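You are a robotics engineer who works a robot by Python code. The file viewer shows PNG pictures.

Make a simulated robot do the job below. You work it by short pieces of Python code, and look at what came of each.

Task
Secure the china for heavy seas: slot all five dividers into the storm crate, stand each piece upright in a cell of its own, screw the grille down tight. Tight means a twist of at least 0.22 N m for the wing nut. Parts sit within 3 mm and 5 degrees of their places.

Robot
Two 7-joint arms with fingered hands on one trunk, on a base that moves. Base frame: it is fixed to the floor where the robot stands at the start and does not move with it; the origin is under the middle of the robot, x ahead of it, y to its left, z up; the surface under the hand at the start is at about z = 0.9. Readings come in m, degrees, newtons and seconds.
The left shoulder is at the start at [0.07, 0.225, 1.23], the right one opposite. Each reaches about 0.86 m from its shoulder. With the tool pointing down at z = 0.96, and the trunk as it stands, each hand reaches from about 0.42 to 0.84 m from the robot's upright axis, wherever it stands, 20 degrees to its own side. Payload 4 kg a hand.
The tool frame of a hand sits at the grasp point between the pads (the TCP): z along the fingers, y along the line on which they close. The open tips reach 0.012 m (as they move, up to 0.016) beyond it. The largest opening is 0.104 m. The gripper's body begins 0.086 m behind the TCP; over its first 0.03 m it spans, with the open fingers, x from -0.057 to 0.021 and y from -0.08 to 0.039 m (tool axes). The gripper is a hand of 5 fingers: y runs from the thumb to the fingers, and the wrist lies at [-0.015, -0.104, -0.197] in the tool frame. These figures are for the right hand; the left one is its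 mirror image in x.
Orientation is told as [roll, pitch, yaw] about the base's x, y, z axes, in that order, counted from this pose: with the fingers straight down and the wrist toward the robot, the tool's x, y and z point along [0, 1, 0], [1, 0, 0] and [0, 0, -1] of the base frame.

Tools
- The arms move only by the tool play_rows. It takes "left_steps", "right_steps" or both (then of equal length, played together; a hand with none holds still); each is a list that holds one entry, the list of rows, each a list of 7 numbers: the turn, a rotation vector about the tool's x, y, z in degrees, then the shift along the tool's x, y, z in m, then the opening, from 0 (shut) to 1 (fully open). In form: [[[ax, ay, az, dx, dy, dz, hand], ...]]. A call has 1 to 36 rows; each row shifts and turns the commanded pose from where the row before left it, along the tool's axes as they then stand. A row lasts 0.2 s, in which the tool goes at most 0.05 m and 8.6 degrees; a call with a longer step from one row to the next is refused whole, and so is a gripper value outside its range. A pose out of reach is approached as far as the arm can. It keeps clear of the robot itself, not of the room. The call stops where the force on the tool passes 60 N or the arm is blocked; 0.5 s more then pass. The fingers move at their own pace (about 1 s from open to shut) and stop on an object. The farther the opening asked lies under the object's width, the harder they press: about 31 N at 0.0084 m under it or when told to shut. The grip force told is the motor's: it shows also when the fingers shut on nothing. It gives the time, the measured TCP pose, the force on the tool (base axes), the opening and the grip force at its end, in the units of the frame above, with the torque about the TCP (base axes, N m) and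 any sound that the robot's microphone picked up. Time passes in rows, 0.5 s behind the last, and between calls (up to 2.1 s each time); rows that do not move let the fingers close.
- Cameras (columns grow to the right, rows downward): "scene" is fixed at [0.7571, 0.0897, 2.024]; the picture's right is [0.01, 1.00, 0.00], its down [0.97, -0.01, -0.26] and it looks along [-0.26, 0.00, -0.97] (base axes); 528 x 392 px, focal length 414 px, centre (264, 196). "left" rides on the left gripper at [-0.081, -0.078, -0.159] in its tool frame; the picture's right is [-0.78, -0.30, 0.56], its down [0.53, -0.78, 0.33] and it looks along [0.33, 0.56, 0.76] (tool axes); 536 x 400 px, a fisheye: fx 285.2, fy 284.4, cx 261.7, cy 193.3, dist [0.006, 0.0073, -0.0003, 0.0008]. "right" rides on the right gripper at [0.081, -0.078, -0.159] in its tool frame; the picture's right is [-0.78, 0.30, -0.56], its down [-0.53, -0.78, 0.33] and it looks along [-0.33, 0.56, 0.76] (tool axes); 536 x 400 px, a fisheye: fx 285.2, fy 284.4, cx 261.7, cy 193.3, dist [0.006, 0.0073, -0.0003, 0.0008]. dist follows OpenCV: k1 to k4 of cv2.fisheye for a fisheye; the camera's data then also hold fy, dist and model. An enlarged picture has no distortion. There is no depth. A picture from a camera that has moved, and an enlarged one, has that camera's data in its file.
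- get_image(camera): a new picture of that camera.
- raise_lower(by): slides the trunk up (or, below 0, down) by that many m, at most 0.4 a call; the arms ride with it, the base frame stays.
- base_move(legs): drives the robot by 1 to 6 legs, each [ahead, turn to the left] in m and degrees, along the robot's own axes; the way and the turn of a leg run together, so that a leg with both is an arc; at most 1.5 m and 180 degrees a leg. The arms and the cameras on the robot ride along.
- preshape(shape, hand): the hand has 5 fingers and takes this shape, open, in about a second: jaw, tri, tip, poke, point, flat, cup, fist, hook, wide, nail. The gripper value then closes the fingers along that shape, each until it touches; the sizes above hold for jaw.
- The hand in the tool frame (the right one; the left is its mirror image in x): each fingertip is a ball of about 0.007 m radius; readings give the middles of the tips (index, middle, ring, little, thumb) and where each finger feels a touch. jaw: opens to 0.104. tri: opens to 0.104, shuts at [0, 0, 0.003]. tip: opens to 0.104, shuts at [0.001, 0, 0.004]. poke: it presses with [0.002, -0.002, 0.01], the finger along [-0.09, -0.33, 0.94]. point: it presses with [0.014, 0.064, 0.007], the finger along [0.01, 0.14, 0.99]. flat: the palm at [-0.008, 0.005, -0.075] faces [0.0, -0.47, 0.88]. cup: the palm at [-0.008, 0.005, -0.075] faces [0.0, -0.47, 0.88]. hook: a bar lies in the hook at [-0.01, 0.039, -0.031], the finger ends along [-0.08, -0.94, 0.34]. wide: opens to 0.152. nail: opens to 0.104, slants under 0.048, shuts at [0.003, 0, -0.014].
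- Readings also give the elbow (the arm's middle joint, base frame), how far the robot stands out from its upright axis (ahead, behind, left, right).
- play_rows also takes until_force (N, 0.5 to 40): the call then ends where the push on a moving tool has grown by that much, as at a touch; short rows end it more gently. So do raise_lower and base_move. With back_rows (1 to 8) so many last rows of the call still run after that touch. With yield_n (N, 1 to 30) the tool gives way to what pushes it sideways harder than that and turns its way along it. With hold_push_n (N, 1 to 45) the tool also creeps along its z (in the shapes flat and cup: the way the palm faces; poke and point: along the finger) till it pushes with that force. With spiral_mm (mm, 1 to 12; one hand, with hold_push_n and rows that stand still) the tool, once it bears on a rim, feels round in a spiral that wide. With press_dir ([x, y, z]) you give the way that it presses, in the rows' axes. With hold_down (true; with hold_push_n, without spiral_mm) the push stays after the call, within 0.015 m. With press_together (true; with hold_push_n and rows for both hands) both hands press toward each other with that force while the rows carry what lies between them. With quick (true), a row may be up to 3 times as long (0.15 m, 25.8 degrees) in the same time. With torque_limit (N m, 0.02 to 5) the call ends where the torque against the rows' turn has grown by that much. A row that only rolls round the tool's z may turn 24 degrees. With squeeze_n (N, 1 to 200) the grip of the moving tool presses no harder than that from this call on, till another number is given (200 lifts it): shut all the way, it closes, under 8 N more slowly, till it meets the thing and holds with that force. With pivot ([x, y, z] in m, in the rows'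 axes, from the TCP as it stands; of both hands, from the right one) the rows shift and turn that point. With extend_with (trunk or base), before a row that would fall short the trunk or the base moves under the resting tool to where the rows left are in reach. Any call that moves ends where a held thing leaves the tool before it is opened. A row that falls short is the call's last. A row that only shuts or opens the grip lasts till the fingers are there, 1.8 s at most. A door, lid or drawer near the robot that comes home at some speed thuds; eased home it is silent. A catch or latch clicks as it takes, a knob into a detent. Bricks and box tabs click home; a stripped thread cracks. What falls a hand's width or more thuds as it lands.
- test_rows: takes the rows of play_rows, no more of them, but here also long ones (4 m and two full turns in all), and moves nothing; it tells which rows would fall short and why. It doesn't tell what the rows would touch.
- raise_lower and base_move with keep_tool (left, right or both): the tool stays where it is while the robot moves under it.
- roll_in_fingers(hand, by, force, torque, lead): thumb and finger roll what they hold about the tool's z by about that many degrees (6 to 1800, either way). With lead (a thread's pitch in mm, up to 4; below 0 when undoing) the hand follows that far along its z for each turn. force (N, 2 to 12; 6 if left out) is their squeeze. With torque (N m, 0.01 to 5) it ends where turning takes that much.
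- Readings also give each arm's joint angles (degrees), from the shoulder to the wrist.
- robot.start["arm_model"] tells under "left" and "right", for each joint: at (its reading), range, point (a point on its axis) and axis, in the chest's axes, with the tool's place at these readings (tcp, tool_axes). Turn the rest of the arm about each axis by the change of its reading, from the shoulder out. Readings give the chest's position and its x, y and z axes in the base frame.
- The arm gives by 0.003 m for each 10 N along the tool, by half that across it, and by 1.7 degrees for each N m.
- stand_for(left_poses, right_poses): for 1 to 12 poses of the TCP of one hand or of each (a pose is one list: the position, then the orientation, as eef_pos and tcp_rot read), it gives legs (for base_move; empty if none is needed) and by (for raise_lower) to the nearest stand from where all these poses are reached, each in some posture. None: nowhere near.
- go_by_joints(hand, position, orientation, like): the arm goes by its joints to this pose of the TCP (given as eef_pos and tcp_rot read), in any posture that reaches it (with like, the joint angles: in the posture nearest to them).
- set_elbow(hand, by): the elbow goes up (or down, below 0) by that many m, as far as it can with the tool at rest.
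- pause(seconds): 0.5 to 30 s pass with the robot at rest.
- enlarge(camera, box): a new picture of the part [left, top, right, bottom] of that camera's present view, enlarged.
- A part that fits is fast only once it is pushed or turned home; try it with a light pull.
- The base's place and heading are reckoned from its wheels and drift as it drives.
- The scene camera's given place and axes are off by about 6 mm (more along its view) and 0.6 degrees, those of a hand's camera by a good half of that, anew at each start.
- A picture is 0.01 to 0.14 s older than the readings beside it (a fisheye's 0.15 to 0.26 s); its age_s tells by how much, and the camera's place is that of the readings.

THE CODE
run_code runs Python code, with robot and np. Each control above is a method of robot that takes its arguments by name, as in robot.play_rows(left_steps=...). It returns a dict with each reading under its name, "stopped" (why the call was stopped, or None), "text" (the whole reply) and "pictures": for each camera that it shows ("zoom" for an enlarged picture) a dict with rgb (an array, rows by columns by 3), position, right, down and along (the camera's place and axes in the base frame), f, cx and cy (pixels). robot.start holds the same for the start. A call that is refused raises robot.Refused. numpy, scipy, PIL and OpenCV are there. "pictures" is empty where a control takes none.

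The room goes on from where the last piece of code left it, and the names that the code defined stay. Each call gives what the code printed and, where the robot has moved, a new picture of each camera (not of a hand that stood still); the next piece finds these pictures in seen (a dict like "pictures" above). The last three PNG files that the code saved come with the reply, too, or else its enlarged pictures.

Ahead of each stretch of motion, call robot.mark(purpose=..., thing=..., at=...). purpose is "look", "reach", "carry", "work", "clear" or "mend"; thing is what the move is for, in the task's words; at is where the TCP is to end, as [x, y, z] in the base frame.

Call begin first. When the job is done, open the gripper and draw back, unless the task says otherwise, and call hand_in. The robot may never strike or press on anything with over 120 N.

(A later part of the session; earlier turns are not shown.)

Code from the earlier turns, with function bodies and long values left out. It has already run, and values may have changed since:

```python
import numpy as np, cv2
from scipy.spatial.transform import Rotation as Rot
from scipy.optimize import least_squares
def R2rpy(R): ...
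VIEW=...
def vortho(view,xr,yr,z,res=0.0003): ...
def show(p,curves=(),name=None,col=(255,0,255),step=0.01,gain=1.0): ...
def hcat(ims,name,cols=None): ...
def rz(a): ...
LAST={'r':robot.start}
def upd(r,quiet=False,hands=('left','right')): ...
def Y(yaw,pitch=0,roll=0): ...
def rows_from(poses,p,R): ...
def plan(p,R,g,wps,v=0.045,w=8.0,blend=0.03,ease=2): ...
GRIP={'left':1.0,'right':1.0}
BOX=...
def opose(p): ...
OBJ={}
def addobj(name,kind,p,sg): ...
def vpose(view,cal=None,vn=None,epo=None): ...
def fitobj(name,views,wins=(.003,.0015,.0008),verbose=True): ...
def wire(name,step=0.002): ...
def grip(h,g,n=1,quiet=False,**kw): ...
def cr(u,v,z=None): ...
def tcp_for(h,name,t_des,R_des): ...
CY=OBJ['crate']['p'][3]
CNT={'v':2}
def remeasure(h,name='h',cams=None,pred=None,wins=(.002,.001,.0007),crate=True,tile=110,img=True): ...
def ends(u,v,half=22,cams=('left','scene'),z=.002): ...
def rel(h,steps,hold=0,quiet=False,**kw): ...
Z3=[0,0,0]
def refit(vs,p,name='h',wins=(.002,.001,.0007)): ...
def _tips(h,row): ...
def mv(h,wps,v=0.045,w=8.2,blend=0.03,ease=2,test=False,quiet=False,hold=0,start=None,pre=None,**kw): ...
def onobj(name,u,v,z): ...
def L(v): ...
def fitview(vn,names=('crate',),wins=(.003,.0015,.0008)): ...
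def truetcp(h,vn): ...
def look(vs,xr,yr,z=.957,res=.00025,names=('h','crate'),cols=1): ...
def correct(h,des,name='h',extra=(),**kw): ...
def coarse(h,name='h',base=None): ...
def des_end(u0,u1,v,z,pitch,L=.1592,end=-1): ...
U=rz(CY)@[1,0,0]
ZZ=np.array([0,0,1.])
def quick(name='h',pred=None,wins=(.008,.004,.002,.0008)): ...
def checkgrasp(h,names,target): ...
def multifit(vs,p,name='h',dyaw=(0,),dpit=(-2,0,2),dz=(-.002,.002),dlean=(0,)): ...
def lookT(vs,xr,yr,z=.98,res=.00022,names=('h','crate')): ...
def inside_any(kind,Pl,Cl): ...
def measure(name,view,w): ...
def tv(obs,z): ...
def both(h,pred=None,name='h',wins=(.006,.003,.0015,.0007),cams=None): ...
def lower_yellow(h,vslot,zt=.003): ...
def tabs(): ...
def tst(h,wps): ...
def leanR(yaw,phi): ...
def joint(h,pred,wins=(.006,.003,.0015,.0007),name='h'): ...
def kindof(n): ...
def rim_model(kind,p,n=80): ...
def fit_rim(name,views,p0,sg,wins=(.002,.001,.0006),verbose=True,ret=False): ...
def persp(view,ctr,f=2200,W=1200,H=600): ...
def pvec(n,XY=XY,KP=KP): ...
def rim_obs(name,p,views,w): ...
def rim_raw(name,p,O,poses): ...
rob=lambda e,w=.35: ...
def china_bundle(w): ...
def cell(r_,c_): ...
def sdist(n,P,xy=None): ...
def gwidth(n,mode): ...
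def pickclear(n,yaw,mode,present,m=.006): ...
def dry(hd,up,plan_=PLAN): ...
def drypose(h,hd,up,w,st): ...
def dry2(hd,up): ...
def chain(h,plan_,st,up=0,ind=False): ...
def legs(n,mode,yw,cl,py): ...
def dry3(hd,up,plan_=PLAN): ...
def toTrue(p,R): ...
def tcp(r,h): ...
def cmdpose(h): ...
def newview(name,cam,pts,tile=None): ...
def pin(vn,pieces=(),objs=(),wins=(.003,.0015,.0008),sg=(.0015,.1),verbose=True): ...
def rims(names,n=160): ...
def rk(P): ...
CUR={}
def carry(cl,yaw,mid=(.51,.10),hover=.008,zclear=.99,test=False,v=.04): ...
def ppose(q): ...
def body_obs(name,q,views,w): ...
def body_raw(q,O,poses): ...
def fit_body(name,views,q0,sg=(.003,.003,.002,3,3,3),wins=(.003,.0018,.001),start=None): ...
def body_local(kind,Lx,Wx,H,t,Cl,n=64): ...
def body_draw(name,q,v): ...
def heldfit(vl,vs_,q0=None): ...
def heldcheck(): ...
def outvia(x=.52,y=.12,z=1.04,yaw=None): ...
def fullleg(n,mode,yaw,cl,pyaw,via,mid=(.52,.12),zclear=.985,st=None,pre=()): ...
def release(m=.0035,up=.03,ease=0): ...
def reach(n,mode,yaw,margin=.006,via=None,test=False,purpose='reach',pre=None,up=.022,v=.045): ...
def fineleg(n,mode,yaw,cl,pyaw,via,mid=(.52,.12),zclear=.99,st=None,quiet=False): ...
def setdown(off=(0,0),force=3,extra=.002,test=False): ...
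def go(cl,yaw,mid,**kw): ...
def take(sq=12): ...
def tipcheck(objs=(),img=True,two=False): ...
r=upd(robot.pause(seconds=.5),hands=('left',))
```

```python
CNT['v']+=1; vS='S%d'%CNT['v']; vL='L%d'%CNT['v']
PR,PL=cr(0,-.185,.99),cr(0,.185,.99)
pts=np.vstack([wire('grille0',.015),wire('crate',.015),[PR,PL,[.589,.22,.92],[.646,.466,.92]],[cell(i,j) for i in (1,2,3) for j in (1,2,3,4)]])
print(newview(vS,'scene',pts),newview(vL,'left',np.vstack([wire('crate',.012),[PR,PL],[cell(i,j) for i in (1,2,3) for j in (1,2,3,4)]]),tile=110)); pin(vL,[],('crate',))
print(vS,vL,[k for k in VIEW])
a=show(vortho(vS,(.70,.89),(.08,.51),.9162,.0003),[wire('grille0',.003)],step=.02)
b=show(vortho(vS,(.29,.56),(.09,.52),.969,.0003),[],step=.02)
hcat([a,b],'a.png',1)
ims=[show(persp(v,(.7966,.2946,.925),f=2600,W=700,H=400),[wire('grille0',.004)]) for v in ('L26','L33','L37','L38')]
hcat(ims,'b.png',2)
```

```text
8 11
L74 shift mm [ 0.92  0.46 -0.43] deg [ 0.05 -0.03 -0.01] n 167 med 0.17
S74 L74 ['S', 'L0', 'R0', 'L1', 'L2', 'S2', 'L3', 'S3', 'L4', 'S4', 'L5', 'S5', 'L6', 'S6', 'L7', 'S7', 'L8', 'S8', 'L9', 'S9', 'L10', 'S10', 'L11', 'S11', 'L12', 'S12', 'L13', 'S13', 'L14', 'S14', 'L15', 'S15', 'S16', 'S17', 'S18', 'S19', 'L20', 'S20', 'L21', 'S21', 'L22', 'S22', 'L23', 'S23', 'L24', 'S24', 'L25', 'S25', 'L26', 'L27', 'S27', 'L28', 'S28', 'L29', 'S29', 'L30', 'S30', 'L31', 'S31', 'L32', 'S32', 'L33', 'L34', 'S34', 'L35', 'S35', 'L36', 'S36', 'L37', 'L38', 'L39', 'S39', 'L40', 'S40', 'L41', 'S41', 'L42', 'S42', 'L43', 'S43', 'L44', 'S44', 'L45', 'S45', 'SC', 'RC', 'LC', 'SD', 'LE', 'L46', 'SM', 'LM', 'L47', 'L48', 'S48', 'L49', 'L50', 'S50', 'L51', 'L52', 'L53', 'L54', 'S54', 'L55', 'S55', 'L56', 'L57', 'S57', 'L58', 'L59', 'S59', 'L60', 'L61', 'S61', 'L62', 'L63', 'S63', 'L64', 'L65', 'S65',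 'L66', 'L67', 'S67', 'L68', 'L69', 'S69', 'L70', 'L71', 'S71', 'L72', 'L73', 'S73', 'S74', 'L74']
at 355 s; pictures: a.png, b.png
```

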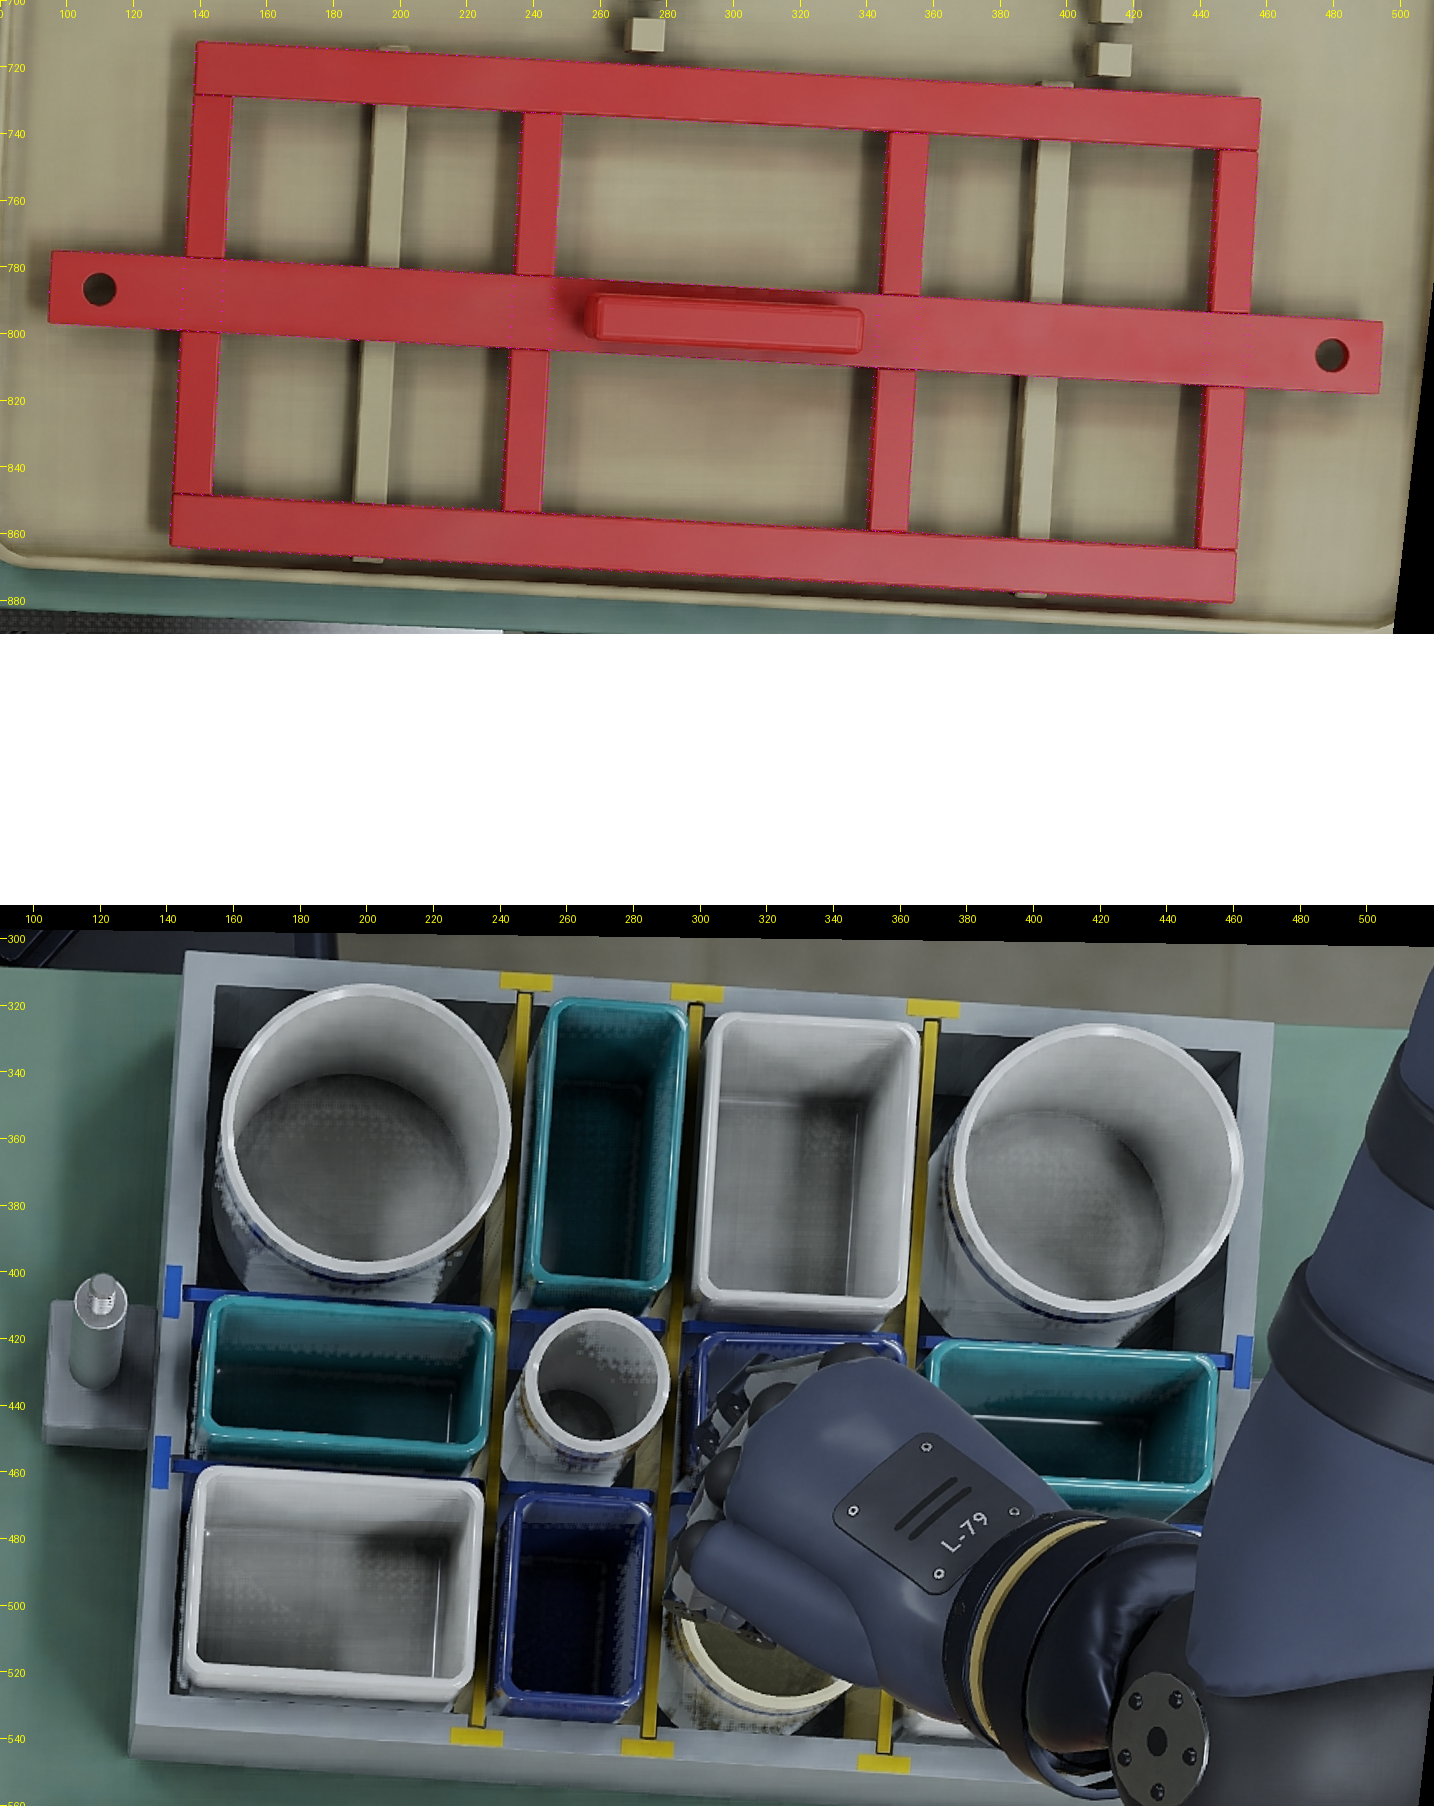

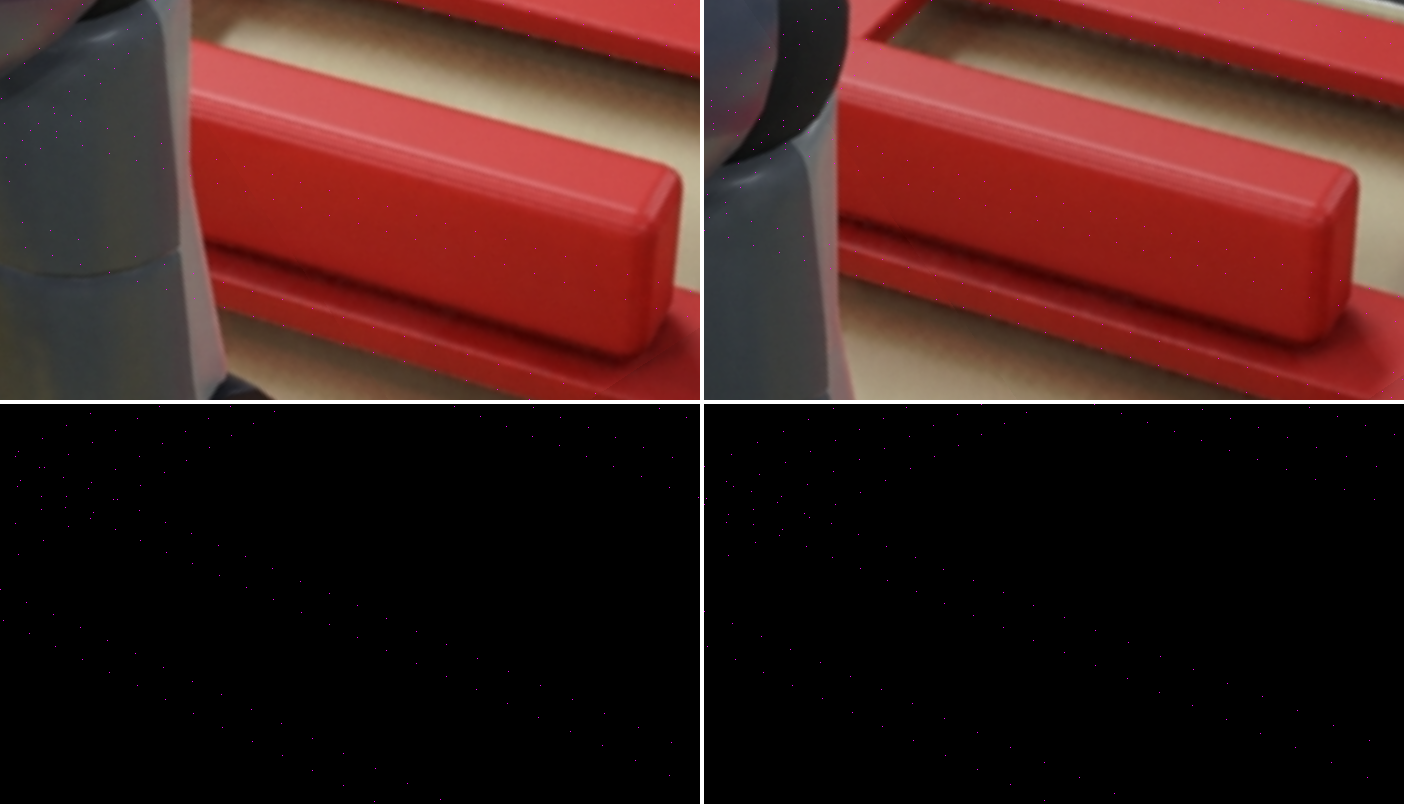

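```python
t,Rg=opose(OBJ['grille0']['p'])
def rayl(pp,u,v,t,R,ax,val):
    d=pp['along']+pp['right']*(u-pp['cx'])/pp['f']+pp['down']*(v-pp['cy'])/pp['f']; c=(pp['position']-t)@R; d=d@R; return (c+d*(val-c[ax])/d[ax])*1000
pp=persp('L26',(.7966,.2946,.925),f=2600,W=700,H=400)
print(rayl(pp,500,120,t,Rg,0,.0063), rayl(pp,500,324,t,Rg,0,-.007), rayl(pp,500,185,t,Rg,0,-.007))
pp=persp('L33',(.7966,.2946,.925),f=2600,W=700,H=400)
print(rayl(pp,1180-704,121,t,Rg,0,.0063), rayl(pp,1180-704,313,t,Rg,0,-.007))
def cyl(c,r,z,n=60): a=np.linspace(0,2*np.pi,n,endpoint=False); return np.c_[c[0]+r*np.cos(a),c[1]+r*np.sin(a),np.full(n,z)]
def postw(c): return [cyl(c,.008,.984),cyl(c,.004,.999,40),cyl(c,.004,.984,30)]
ims=[]
for c,vs in ((PR,('S74','L57','L61','L63','L59')),(PL,('S65','L65','L73','L74','L55'))):
    for v in vs:
        dist=np.linalg.norm(vpose(v)[0]-c); ims.append(show(persp(v,c,f=dist/.00012,W=280,H=340),postw(c)))
hcat(ims,'a.png',5)
```

```text
[  6.3    -16.5151  21.5608] [ -7.     -22.6243   2.4832] [ -7.     -21.8506  22.8554]
[  6.3    -14.7935  21.6219] [ -7.     -21.1756   2.0454]
at 355 s; pictures: a.png
```

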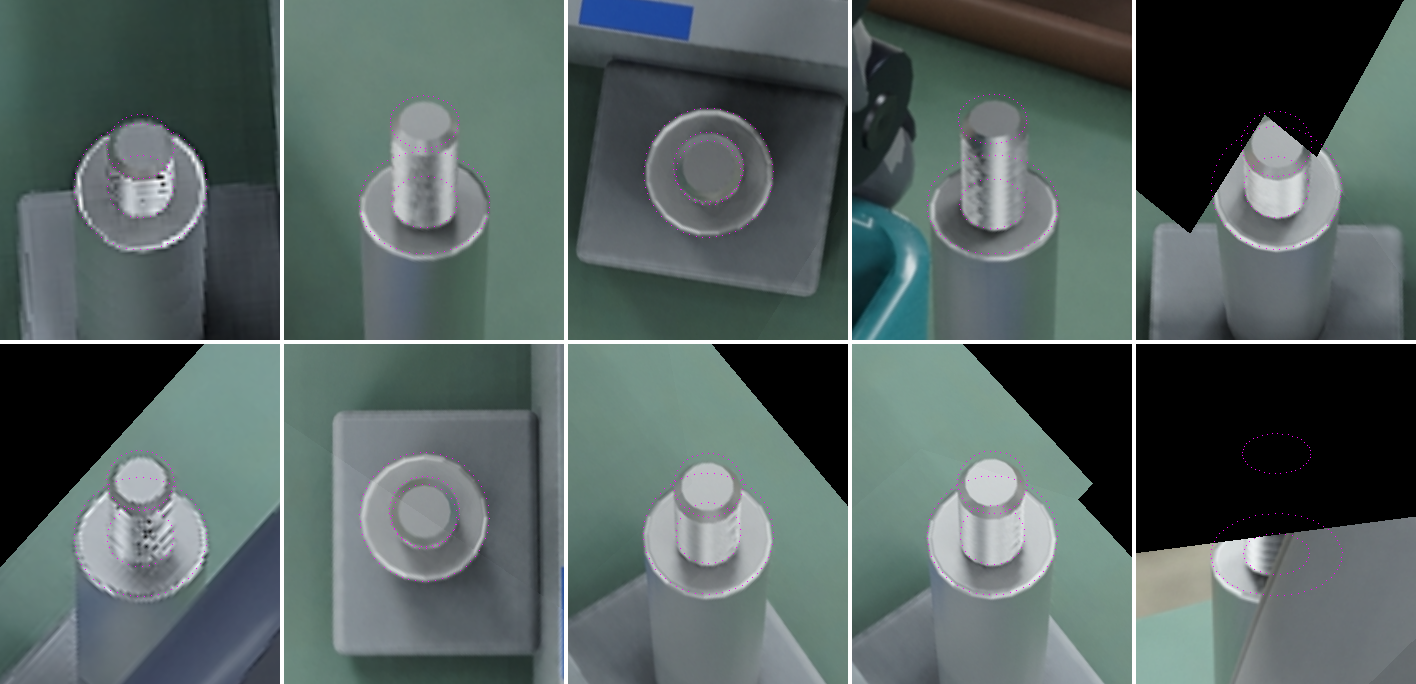

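```python
gy=OBJ['grille0']['p'][3]; gc=OBJ['grille0']['p'][:3]
def YT(yaw,tilt):
    Q=Y(yaw); D=Rot.from_rotvec(Q[:,1]*np.radians(tilt)).as_matrix(); return D@Q
print(YT(gy-90,30).round(2), R2rpy(YT(gy-90,30)))
p,R=cmdpose('left'); print(p,R2rpy(R),LAST['r']['chest position'])
def grilleleg(tilt,via=(),verbose=True,dz=0):
    Q=YT(gy-90,tilt); g=gc+[0,0,.016]; Q2=YT(CY-90,tilt); c=cr(0,0,.9835+.004+.016)
    wps=[(p+[.02,0,.02],R,.7)]+list(via)+[(g+[0,0,.06],Q,.9),(g+[0,0,.025],Q,.9)]
    A=plan(p,R,.65,wps,.045,8.2,.025,2)+[(g,Q,.9)]
    B=plan(g,Q,.9,[(np.r_[g[:2],c[2]+.035],Q,.9),(c+[0,0,.035],Q2,.9),(c,Q2,.9)],.04,7.5,.025,2)
    t=robot.test_rows(left_steps=[rows_from(A+B,p,R)])['text'].split('\n')[0]; print(tilt,len(A),len(B),t[:260])
for tl in (-25,-35,-45,25,35,45):
    if YT(gy-90,tl)[0,2]>0: grilleleg(tl)
```

```text
[[ 0.86 -0.05  0.5 ]
 [-0.05 -1.   -0.03]
 [ 0.5  -0.   -0.87]] [ 30.      0.    -93.067]
[0.5001 0.3223 1.0235] [  -0.0382    0.2674 -138.7628] [-0.0001, -0.0004, 1.4191]
25 11 15 left hand would fall short: row 6, 7, 8, 9, 10, 11, 24 (row 6: joint 3, 5 at its end (1 is at the shoulder); short by 0.043 m and 8.0 degrees; another posture of the arm reaches the last pose; with extend_with the robot looks for a place from which the rows ar
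35 12 15 left hand would fall short: row 6, 7, 8, 9, 10, 11, 12, 24, 25 (row 6: joint 3, 5 at its end (1 is at the shoulder); short by 0.008 m and 1.0 degrees; another posture of the arm reaches the last pose; with extend_with the robot looks for a place from which the
45 13 15 left hand would fall short: row 7, 8, 9, 10, 11, 12, 13, 24, 25, 26 (row 7: joint 3, 5 at its end (1 is at the shoulder); short by 0.016 m and 3.0 degrees; another posture of the arm reaches the last pose; with extend_with the robot looks for a place from whic
at 355 s; pictures: scene
```

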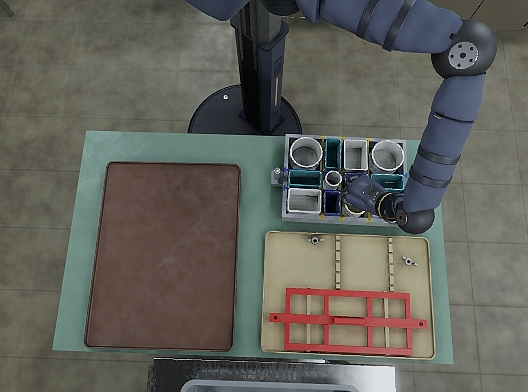

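```python
AM=robot.start['arm_model']['left']; print({k:AM[k] for k in AM}); print({k:v for k,v in LAST['r'].items() if 'chest' in k or 'elbow' in k or 'allow' in k})
def fk(q,AM=AM):
    T=np.eye(3); t=np.zeros(3); pts=[]
    for i in range(7):
        a=np.array(AM['axis'][i],float); a/=np.linalg.norm(a); c=np.array(AM['point'][i],float); pts.append(T@c+t)
        Ri=Rot.from_rotvec(a*np.radians(q[i]-AM['at'][i])).as_matrix(); t=t+T@(c-Ri@c); T=T@Ri
    return T@np.array(AM['tcp'])+t, T@np.array(AM['tool_axes']).T, np.array(pts)
ch=[k for k in LAST['r'] if 'chest' in k]; print(ch)
P,Q,pts=fk(LAST['r']['left_joint angles']); print(P,Q,pts)
```

```text
{'at': [64.38, 60.04, -24.58, 122.99, 70.33, -108.89, 43.06], 'range': [[-66.0, 170.0], [-23.0, 147.0], [-147.0, 147.0], [2.0, 144.0], [-164.0, 164.0], [-115.0, 115.0], [-172.0, 172.0]], 'point': [[0.0698, 0.1549, 0.0001], [0.0698, 0.2249, 0.0001], [0.1144, 0.3107, -0.0213], [0.2327, 0.5067, -0.0578], [0.2835, 0.4549, 0.0127], [0.3588, 0.3187, 0.1549], [0.3919, 0.3187, 0.111]], 'axis': [[0.0, -1.0, -0.0001], [0.4322, -0.0001, 0.9018], [-0.4503, -0.8664, 0.2158], [0.5307, -0.4541, -0.7157], [-0.357, 0.6461, -0.6746], [-0.5452, -0.7306, -0.4111], [-0.602, 0.0, 0.7985]], 'slides': [False, False, False, False, False, False, False], 'tcp': [0.4633, 0.3037, -0.0423], 'tool_axes': [[0.0001, 1.0, 0.0001], [1.0, -0.0001, 0.0002], [0.0002, 0.0001, -1.0]]}
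{'left_elbow': [0.3665, 0.407, 1.4355], 'right_elbow': [-0.0375, -0.5386, 1.4161], 'chest position': [-0.0001, -0.0004, 1.4191], 'chest axes': [[0.7422, -0.6702, 0.0], [0.6702, 0.7422, 0.0], [0.0, 0.0, 1.0]]}
['chest position', 'chest axes']
[ 0.1553  0.5773 -0.3951] [[ 0.9934 -0.1148  0.0001]
 [-0.1148 -0.9934  0.0059]
 [-0.0006 -0.0059 -1.    ]] [[ 0.0698  0.1549  0.0001]
 [ 0.0698  0.2249  0.0001]
 [ 0.0453  0.3203  0.01  ]
 [ 0.0009  0.5477  0.0186]
 [ 0.0545  0.6021 -0.0478]
 [ 0.1822  0.6782 -0.1972]
 [ 0.1784  0.6456 -0.2413]]
at 355 s; pictures: none, as the robot has not moved
```

```python
RNG=np.array(AM['range'])
def chest(r=None,dz=0):
    r=r or LAST['r']; return np.array(r['chest position'])+[0,0,dz], np.array(r['chest axes']).T
def ik(P,Q,q0,ch=None,wm=.002):
    cp,M=ch or chest(); Pc=M.T@(P-cp); Qc=M.T@Q; mid=RNG.mean(1); hw=(RNG[:,1]-RNG[:,0])/2
    def f(q):
        a,b,_=fk(q); return np.r_[(a-Pc)*10,Rot.from_matrix(b@Qc.T).as_rotvec(),wm*((q-mid)/hw)**3*5]
    s=least_squares(f,np.clip(q0,RNG[:,0]+.1,RNG[:,1]-.1),bounds=(RNG[:,0],RNG[:,1]),x_scale=50,max_nfev=60)
    return s.x,np.linalg.norm(s.fun[:6])
def iks(P,Q,ch=None,n=14):
    out=[]; rs=np.random.RandomState(0)
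    for i in range(n):
        q,e=ik(P,Q,RNG[:,0]+rs.rand(7)*(RNG[:,1]-RNG[:,0]),ch)
        if e<.004 and not any(abs(q-o).max()<25 for o in out): out.append(q)
    return out
marg=lambda q:float(np.min(np.minimum(q-RNG[:,0],RNG[:,1]-q)))
g=gc+[0,0,.016]; c=cr(0,0,1.0035)
for tl,dz in ((20,0),(30,0),(40,0),(10,-.1),(20,-.1),(30,-.1)):
    print('tilt',tl,'dz',dz)
    for nm,P,Q in (('pick',g,YT(gy-90,tl)),('place',c,YT(CY-90,tl))):
        for q in iks(P,Q,chest(dz=dz)): print('   ',nm,q.round(0),'margin %.0f'%marg(q))
```

```text
tilt 20 dz 0
    place [101.  64. 131. 108.  89.  80. -46.] margin 16
    place [  76.  132. -137.  108.  -16.   31.   23.] margin 10
    place [102.  64. 130. 108. -92. -80. 134.] margin 17
    place [ -45.    9.   69.  108.   85.  -89. -114.] margin 21
    place [134.  71. 111. 108.  77.  65. -44.] margin 36
    place [ -20.  107.  -87.  108. -110.  -57.  138.] margin 34
    place [-46.   9.  69. 108. -94.  88.  66.] margin 20
tilt 30 dz 0
    place [-45.   3.  71. 109. -92.  85.  56.] margin 21
    place [  69.  128. -143.  109.   23.   31.  -21.] margin 4
    place [105.  71. 130. 109. -90. -82. 122.] margin 17
    place [ -43.    3.   72.  109.   87.  -86. -125.] margin 23
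    place [135.  76. 109. 109.  83.  71. -58.] margin 35
    place [ -17.  103.  -93.  109. -102.  -64.  124.] margin 35
tilt 40 dz 0
    place [-42.  -2.  74. 108. -89.  82.  44.] margin 21
    place [  82.  139. -147.  108.   12.   31.  -23.] margin 0
    place [ -42.   -3.   75.  108.   91.  -83. -136.] margin 20
    place [135.  81. 108. 108.  86.  78. -69.] margin 35
    place [-18.  99. -96. 108. -97. -73. 111.] margin 36
tilt 10 dz -0.1
    place [131.  52. 102. 115.  70.  76. -29.] margin 29
    place [  55.  137. -113.  115.  -20.   41.   44.] margin 10
    place [ 122.   51.  105.  115. -106.  -82.  149.] margin 23
    place [  24.  129. -105.  115. -158.  -42. -172.] margin 0
    place [ -51.   19.   77.  115.   95. -100.  -92.] margin 15
    place [ -31.  126.  -85.  115. -118.  -66.  156.] margin 16
    place [-52.  20.  77. 115. -84.  99.  88.] margin 14
tilt 20 dz -0.1
    place [-50.  13.  80. 118. -85.  96.  79.] margin 16
    place [  43.  136. -116.  118.   12.   36.    7.] margin 11
    place [ -49.   13.   80.  118.   95.  -97. -101.] margin 17
    place [133.  56.  99. 118.  76.  80. -43.] margin 26
    place [ -24.  124.  -91.  118. -113.  -67.  142.] margin 23
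tilt 30 dz -0.1
    pick [  4.  70.  -5.  34. -52.  64.  47.] margin 32
    pick [  51.   79. -103.   34.    9.   58.   30.] margin 32
    pick [  11.   57.   34.   34.   82.  -77. -129.] margin 32
    pick [  20.   51.   53.   34.   55.  -85. -132.] margin 30
    place [-47.   6.  82. 120. -84.  92.  69.] margin 19
    place [  45.  136. -123.  120.   27.   37.  -17.] margin 11
    place [ -46.    6.   83.  120.   95.  -94. -111.] margin 20
    place [135.  60.  96. 120.  80.  84. -55.] margin 24
    place [ -19.  120.  -98.  120. -108.  -71.  128.] margin 24
at 355 s; pictures: none, as the robot has not moved
```

```python
BOX['redh']=BOX['red']+[((-.007,-.04,0),(.007,.04,.022))]
p,R=cmdpose('left'); g=gc+[0,0,.0163]; c=cr(0,0,.9835+.004+.0163); Q=Y(gy); Q2=Y(CY)
def grilleleg(via):
    wps=list(via)+[(g+[0,0,.06],Q,.3),(g+[0,0,.03],Q,.3)]
    A=plan(p,R,1.,wps,.045,8.2,.025,2)+[(g,Q,.3)]
    B=plan(g,Q,.3,[(np.r_[g[:2],c[2]+.035],Q,.3),(c+[0,0,.035],Q2,.3),(c,Q2,.3)],.045,7.5,.025,0)
    t=robot.test_rows(left_steps=[rows_from(A+B,p,R)])['text'].split('\n')[0]; print(len(A),len(B),t[:260]); return 'every row' in t
for via in ([(np.array([.58,.32,1.035]),Y(-70),.6)],[(np.array([.66,.31,1.035]),Y(-50),.6)],[(np.array([.62,.31,1.035]),Y(-30),.6)],[]): grilleleg(via)
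for nm,P,Q_ in (('pick',g,Q),('place',c,Q2)):
    for q in iks(P,Q_): print('   ',nm,q.round(0),'margin %.0f'%marg(q))
```

```text
21 12 every row is in reach
21 12 every row is in reach
21 12 every row is in reach
21 12 every row is in reach
    pick [  12.   72.  -45.   47.  -88.   18. -172.] margin 0
    pick [ 59.  34. 123.  47. 141.  46. 103.] margin 23
    pick [ 19.  34.  57.  47.  19. -53. -31.] margin 45
    pick [  60.   73. -126.   47.    2.    6.  131.] margin 21
    place [137.  72. 114. 127. 133.  67.  -2.] margin 17
    place [160.  73.  96. 127. -47. -61. 172.] margin 0
    place [-29. -12.  77. 127.  45. -74. -30.] margin 11
    place [  5. -12. 104. 127.  31. -96. -57.] margin 11
    place [  16.  108. -112.  127.  -47.  -53.  163.] margin 9
at 355 s; pictures: scene
```

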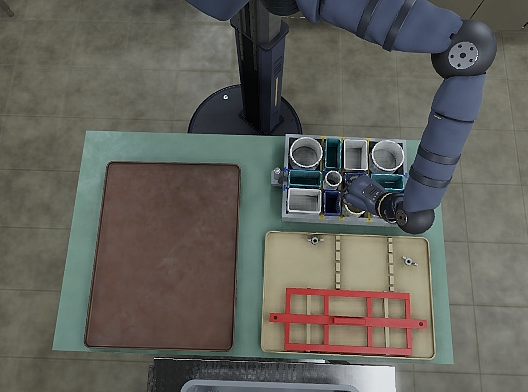

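```python
robot.mark(purpose='reach',thing='grille',at=rk(g))
r=upd(robot.preshape(shape='tri',hand='left'),hands=('left',),quiet=True); GRIP['left']=1.
op=.032/.104
wps=[(np.array([.64,.31,1.035]),Y(-60),.6),(g+[0,0,.06],Q,op),(g+[0,0,.028],Q,op)]
t=mv('left',wps,blend=.025,hold=3,test=True)
if 'every row' in t['text']:
    r=mv('left',wps,blend=.025,hold=3); print(r['left_joint angles'],r['left_fingertips'])
    CNT['v']+=1; vn='L%d'%CNT['v']; newview(vn,'left',np.vstack([wire('grille0',.012),[[.589,.22,.92],[.646,.466,.92]]]),tile=120); pin(vn,[],('grille0',))
    pt,Rt=truetcp('left',vn); t_,Rg=opose(OBJ['grille0']['p']); W=pt+np.array(r['left_fingertips'])@Rt.T
    print('tips in grille frame',((W[[0,1,4]]-t_)@Rg*1000).round(1),R2rpy(Rt))
    show(vortho(vn,(.70,.89),(.08,.51),.9162,.0003),[wire('grille0',.003)],'a.png',step=.02)
```

```text
23 every row is in reach
left pos [0.7977 0.2968 0.9608] rot [-0.3, 0.0, -3.3] F [0.6, -0.2, -0.5] M [-0.05, 0.03, -0.02] w 0.0326 g 0.0
t 361.7 stopped None
  err mm [1.1 2.2 0.3] chest [-0.0001, 0.0003, 1.4163] meanF [-0.02, 0.05, 0.0]
[58.8, 79.1, -113.2, 53.6, 125.6, -8.1, -1.1] [[-0.0095, 0.0225, 0.0043], [0.0092, 0.0223, 0.0041], [0.0249, -0.0074, -0.0551], [0.037, -0.0083, -0.0608], [0.0, -0.0235, 0.0031]]
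L75 shift mm [ 0.71 -0.57 -0.53] deg [-0.01  0.04 -0.07] n 511 med 0.07
tips in grille frame [[ 22.6  -9.5  40.2]
 [ 22.5   9.2  40.3]
 [-23.3   0.3  41.4]] [-0.313   0.0358 -3.3731]
at 362 s; pictures: scene, left, a.png
```

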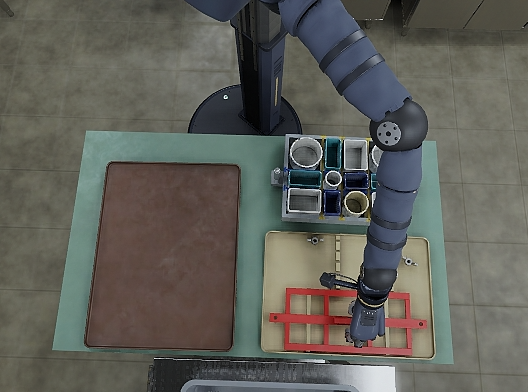

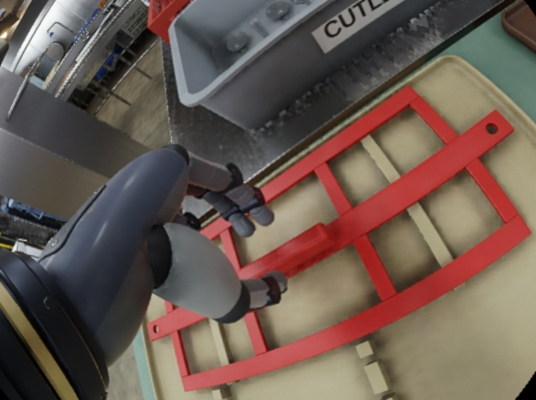

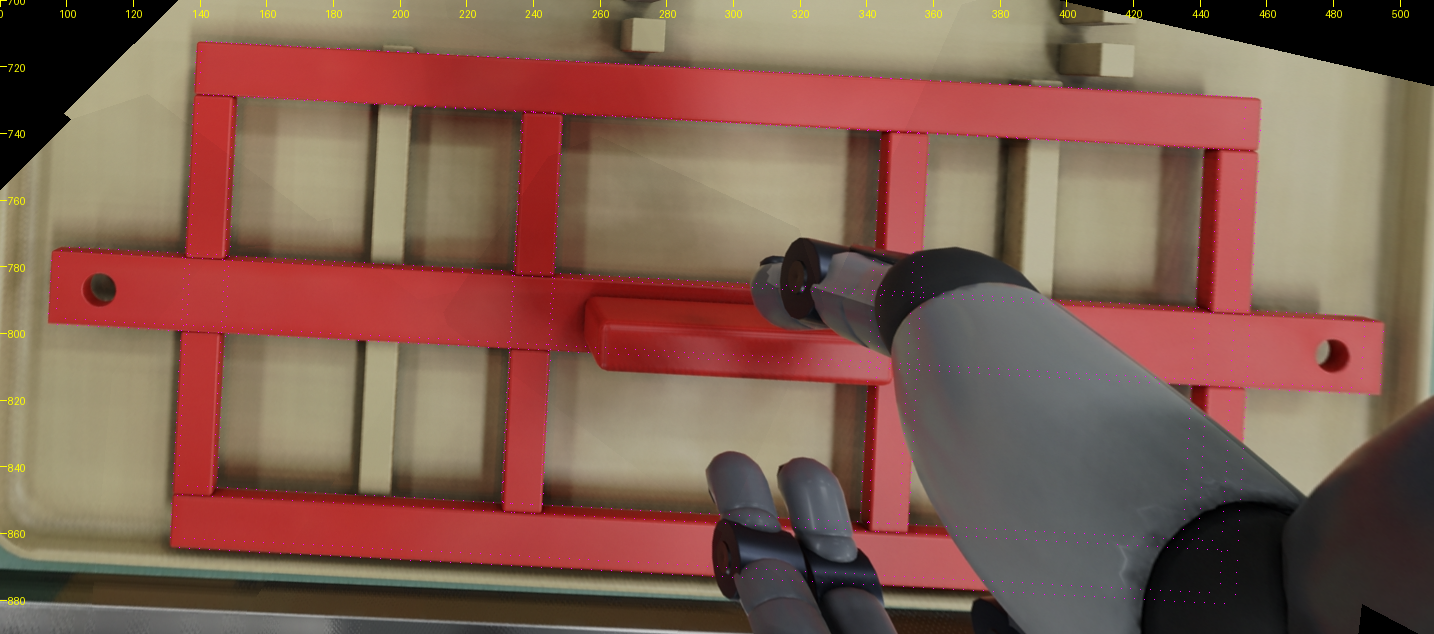

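```python
r=rel('left',[(-.0055*ZZ,[0,0,.06])]*5,until_force=3)
if not r['stopped']:
    r=grip('left',0,n=4,squeeze_n=14); print([r['left_fingertips'][i] for i in (0,1,4)],r['left_touch'])
    addobj('g','red',OBJ['grille0']['p'],[.01,.01,.01,10,10,15]); vs=remeasure('left','g',crate=False,wins=(.003,.0015,.0008)); print(OBJ['grille0']['p'])
```

```text
left pos [0.7982 0.2973 0.9321] rot [-0.2, 0.1, -2.8] F [0.7, 0.4, 0.1] M [-0.05, 0.01, -0.01] w 0.0322 g 0.1
t 363.2 stopped None
left pos [0.798  0.2974 0.9325] rot [-0.2, 0.0, -2.8] F [0.2, 0.9, 1.1] M [0.02, -0.01, 0.0] w 0.0093 g 13.7
t 365.3 stopped None
[[-0.0094, 0.0111, 0.0046], [0.0082, 0.0106, 0.0037], [0.0, -0.0132, 0.0032]] [[-0.0092, 0.0066, 0.0042], [0.0091, 0.0058, 0.0048], None, None, [0.0, -0.0076, 0.0029]]
g [ 0.7964  0.2949  0.9172 -2.9809 -0.0562  0.0002] n {'L76': np.int64(480), 'S76': np.int64(562)} med|r|mm 0.12
[ 0.7966  0.2946  0.9162 -3.067   0.0007 -0.0077]
at 365 s; pictures: scene, left, 2573_zoom.png, 2574_zoom.png, 2575_zoom.png
```

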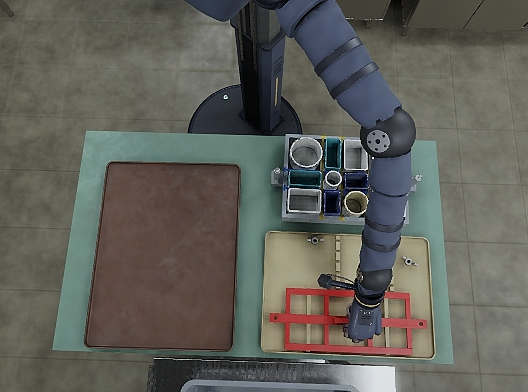

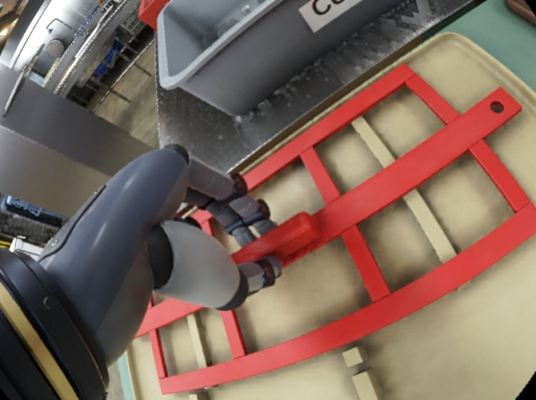

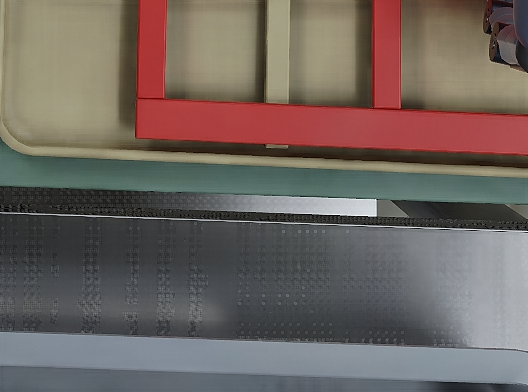

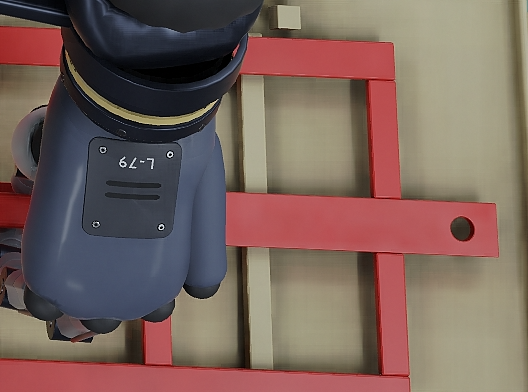

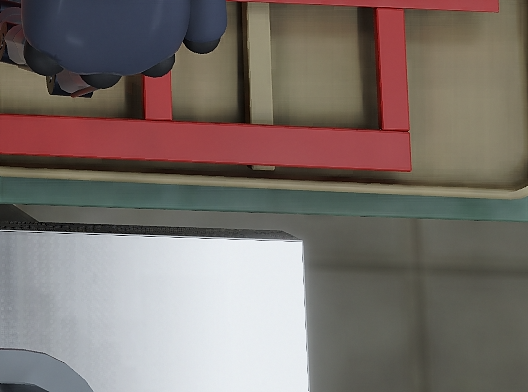

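```python
p,R=cmdpose('left'); t_,Rg=opose(OBJ['g']['p']); t_[2]=.9162; off=p-t_; print(off)
D=rz(CY-OBJ['g']['p'][3]); hv=cr(0,0,1.026)+D@off
robot.mark(purpose='carry',thing='grille',at=rk(cr(0,0,.9875)+off))
wps=[(np.r_[p[:2],hv[2]+.006],R,0),(hv+[.03,0,.006],D@R,0),(hv,D@R,0)]
t=mv('left',wps,v=.03,blend=.035,ease=3,hold=5,test=True)
if 'every row' in t['text']:
    pt0,Rt0=tcp(LAST['r'],'left'); GH=(Rt0.T@(opose(OBJ['g']['p'])[0]-pt0),Rt0.T@Rg)
    r=mv('left',wps,v=.03,blend=.035,ease=3,hold=5); print(r['left_joint angles'],r['left_touch'])
```

```text
[ 0.0002 -0.0003  0.0165]
25 every row is in reach
left pos [0.4282 0.3058 1.041 ] rot [0.0, 0.3, -3.7] F [-0.1, -0.2, -2.2] M [0.01, 0.01, 0.0] w 0.0095 g 13.6
t 370.4 stopped None
  err mm [ 2.1  1.9 -1.5] chest [0.0003, 0.0001, 1.4196] meanF [-0.22, 0.1, -1.36]
[78.9, 146.6, -134.4, 131.3, 6.4, -23.3, 76.2] [[-0.0088, 0.006, 0.0028], [0.0088, 0.0065, 0.0037], None, None, [0.0007, -0.008, 0.0037]]
at 370 s; pictures: scene, left
```

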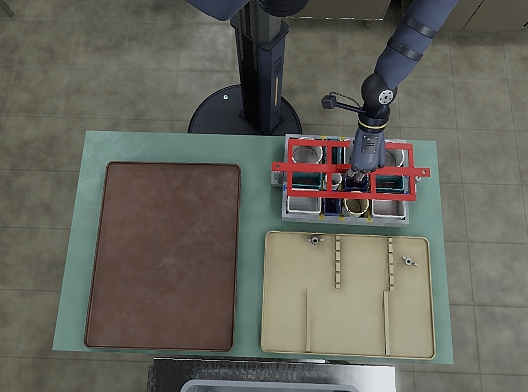

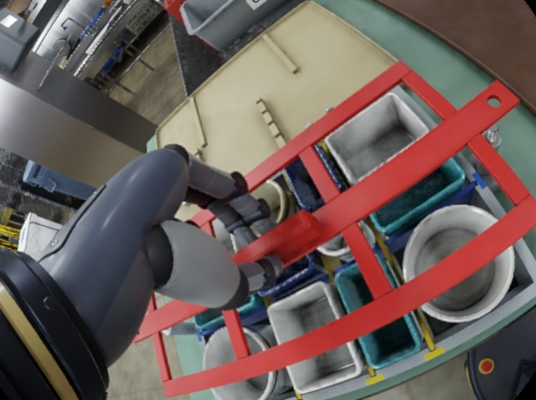

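```python
def gcheck(wins=(.004,.002,.001,.0007),img=True):
    global GH
    pt,Rt=tcp(LAST['r'],'left'); pred=(pt+Rt@GH[0],Rt@GH[1]); o=OBJ['g']; CNT['v']+=1; vl,vs_='L%d'%CNT['v'],'S%d'%CNT['v']
    e=Rot.from_matrix(pred[1]).as_euler('ZYX',degrees=True); rv=np.degrees(Rot.from_matrix(rz(-e[0])@pred[1]).as_rotvec()); o['p']=np.r_[pred[0],e[0],rv[:2]]; o['p0']=o['p'].copy(); o['obs']={}
    newview(vl,'left',np.vstack([wire('g',.012),wire('crate',.012),[PR,PL]]),tile=120); pin(vl,[],('crate',)); newview(vs_,'scene',np.vstack([wire('g',.012),[PR,PL]]))
    fitobj('g',[vl,vs_],wins=wins); t,R=opose(o['p']); GH=(Rt.T@(t-pt),Rt.T@R); Rc=rz(CY)
    for nm,s in (('right',-1),('left',1)):
        h=t+R@[0,s*.185,-.004]; print(nm,'hole underside - stud top (u,v,z) mm',((h-cr(0,s*.185,.9988))@Rc*1000).round(2))
    print('yaw err %.2f'%(o['p'][3]-CY),'tilt',o['p'][4:].round(2))
    hw=lambda s:[(cyl([0,s*.185],.005,0))@R.T+t]
    ims=[]
    for v,s in ((vs_,-1),(vl,-1),(vs_,1),(vl,1)):
        c=(t+R@[0,s*.185,0]+cr(0,s*.185,.995))/2; dist=np.linalg.norm(vpose(v)[0]-c); ims.append(show(persp(v,c,f=dist/.00016,W=340,H=400),hw(s)+postw(cr(0,s*.185,0))))
    hcat(ims,'a.png',4); return vl,vs_
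gcheck()
```

```text
L77 shift mm [ 1.05  2.25 -0.19] deg [ 0.04 -0.01 -0.05] n 142 med 0.23
g [ 0.4264  0.3044  1.0254 -2.7415 -0.7108  0.3585] n {'L77': np.int64(497), 'S77': np.int64(569)} med|r|mm 0.09
right hole underside - stud top (u,v,z) mm [ 3.73  0.2  24.92]
left hole underside - stud top (u,v,z) mm [-2.77  0.12 20.33]
yaw err 1.00 tilt [-0.71  0.36]
at 370 s; pictures: a.png
```

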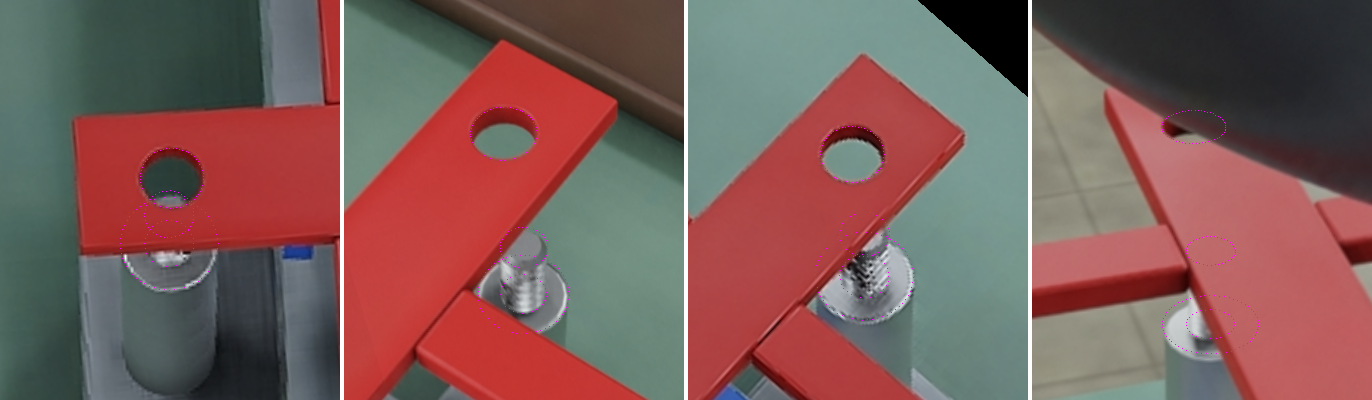

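```python
t_,Rg=opose(OBJ['g']['p']); D=rz(CY-OBJ['g']['p'][3])
des=(np.r_[cr(0,0,0)[:2],t_[2]-.017],D@Rg)
r=correct('left',des,name='g',v=.004,w=.3,ease=0,hold=4); print(r['left_joint angles'],r['left_touch']); gcheck()
```

```text
left pos [0.4282 0.3058 1.0241] rot [-0.1, -0.1, -4.2] F [-0.5, 0.2, -2.1] M [0.03, -0.02, 0.0] w 0.0095 g 14.2
t 372.4 stopped None
  err mm [ 2.   2.3 -1.4] chest [0.0002, 0.0002, 1.4194] meanF [0.18, 0.01, -1.59]
[78.8, 143.0, -138.2, 129.1, -6.1, -23.2, 88.7] [[-0.0088, 0.0057, 0.003], [0.0082, 0.0062, 0.0036], None, None, [0.0002, -0.0079, 0.0027]]
L78 shift mm [0.34 1.18 0.3 ] deg [-0.02 -0.04 -0.04] n 132 med 0.22
g [ 0.4269  0.304   1.0089 -3.1669 -0.6804 -0.1895] n {'L78': np.int64(496), 'S78': np.int64(574)} med|r|mm 0.10
right hole underside - stud top (u,v,z) mm [ 2.88 -0.13  8.3 ]
left hole underside - stud top (u,v,z) mm [-0.86 -0.17  3.91]
yaw err 0.58 tilt [-0.68 -0.19]
at 372 s; pictures: scene, left, a.png
```

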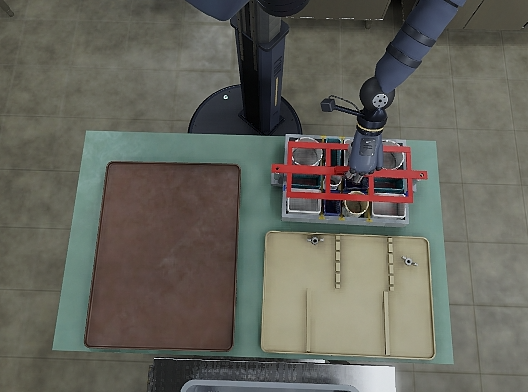

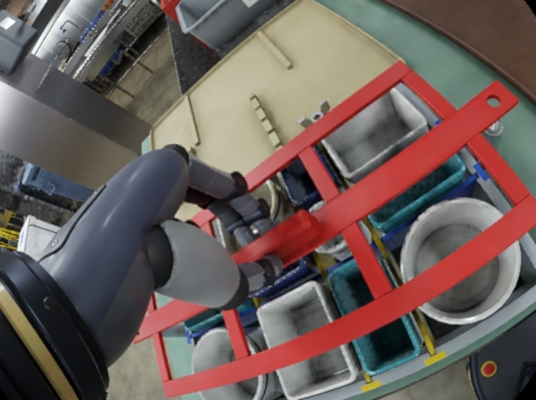

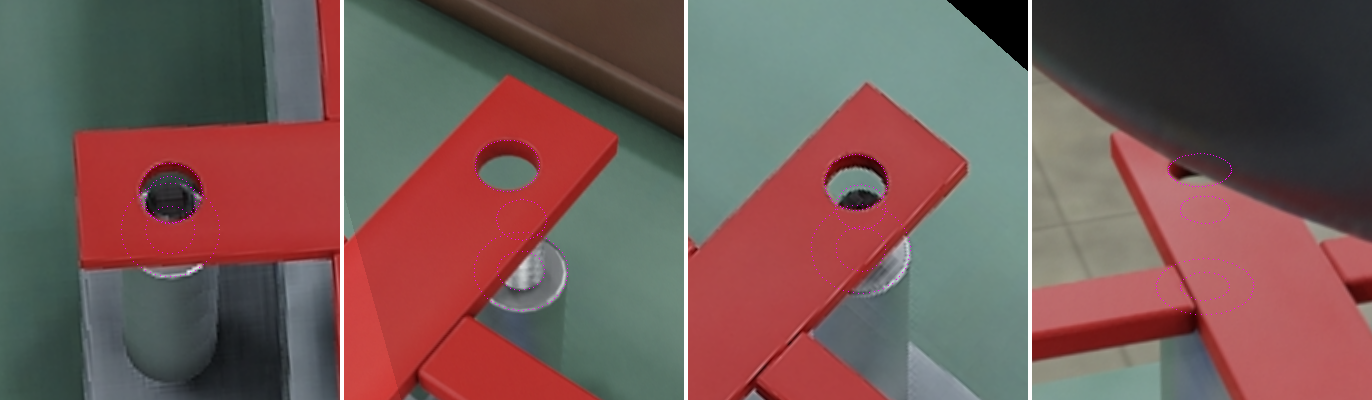

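```python
st=[(-.0003*U-.0005*ZZ,[0,0,-.28])]*2+[(-.0014*ZZ,Z3)]*4
r=rel('left',st,hold=4); print(r['left_touch']); gcheck()
```

```text
left pos [0.427  0.3048 1.0192] rot [-0.1, -0.3, -5.2] F [0.8, -1.1, 1.3] M [-0.02, -0.04, 0.01] w 0.0099 g 13.9
t 374.5 stopped None
mean F [0.09, 0.04, 2.25]
[[-0.0086, 0.0064, 0.0027], [0.0084, 0.0066, 0.0029], None, None, [-0.0014, -0.0079, 0.0029]]
L79 shift mm [ 0.81  0.59 -1.63] deg [-0.01  0.02  0.04] n 92 med 0.26
g [ 0.4255  0.3041  1.003  -2.8007 -0.1739 -0.5897] n {'L79': np.int64(498), 'S79': np.int64(574)} med|r|mm 0.13
right hole underside - stud top (u,v,z) mm [ 2.62 -0.12  0.76]
left hole underside - stud top (u,v,z) mm [-3.48 -0.17 -0.36]
yaw err 0.95 tilt [-0.17 -0.59]
at 375 s; pictures: scene, left, a.png
```

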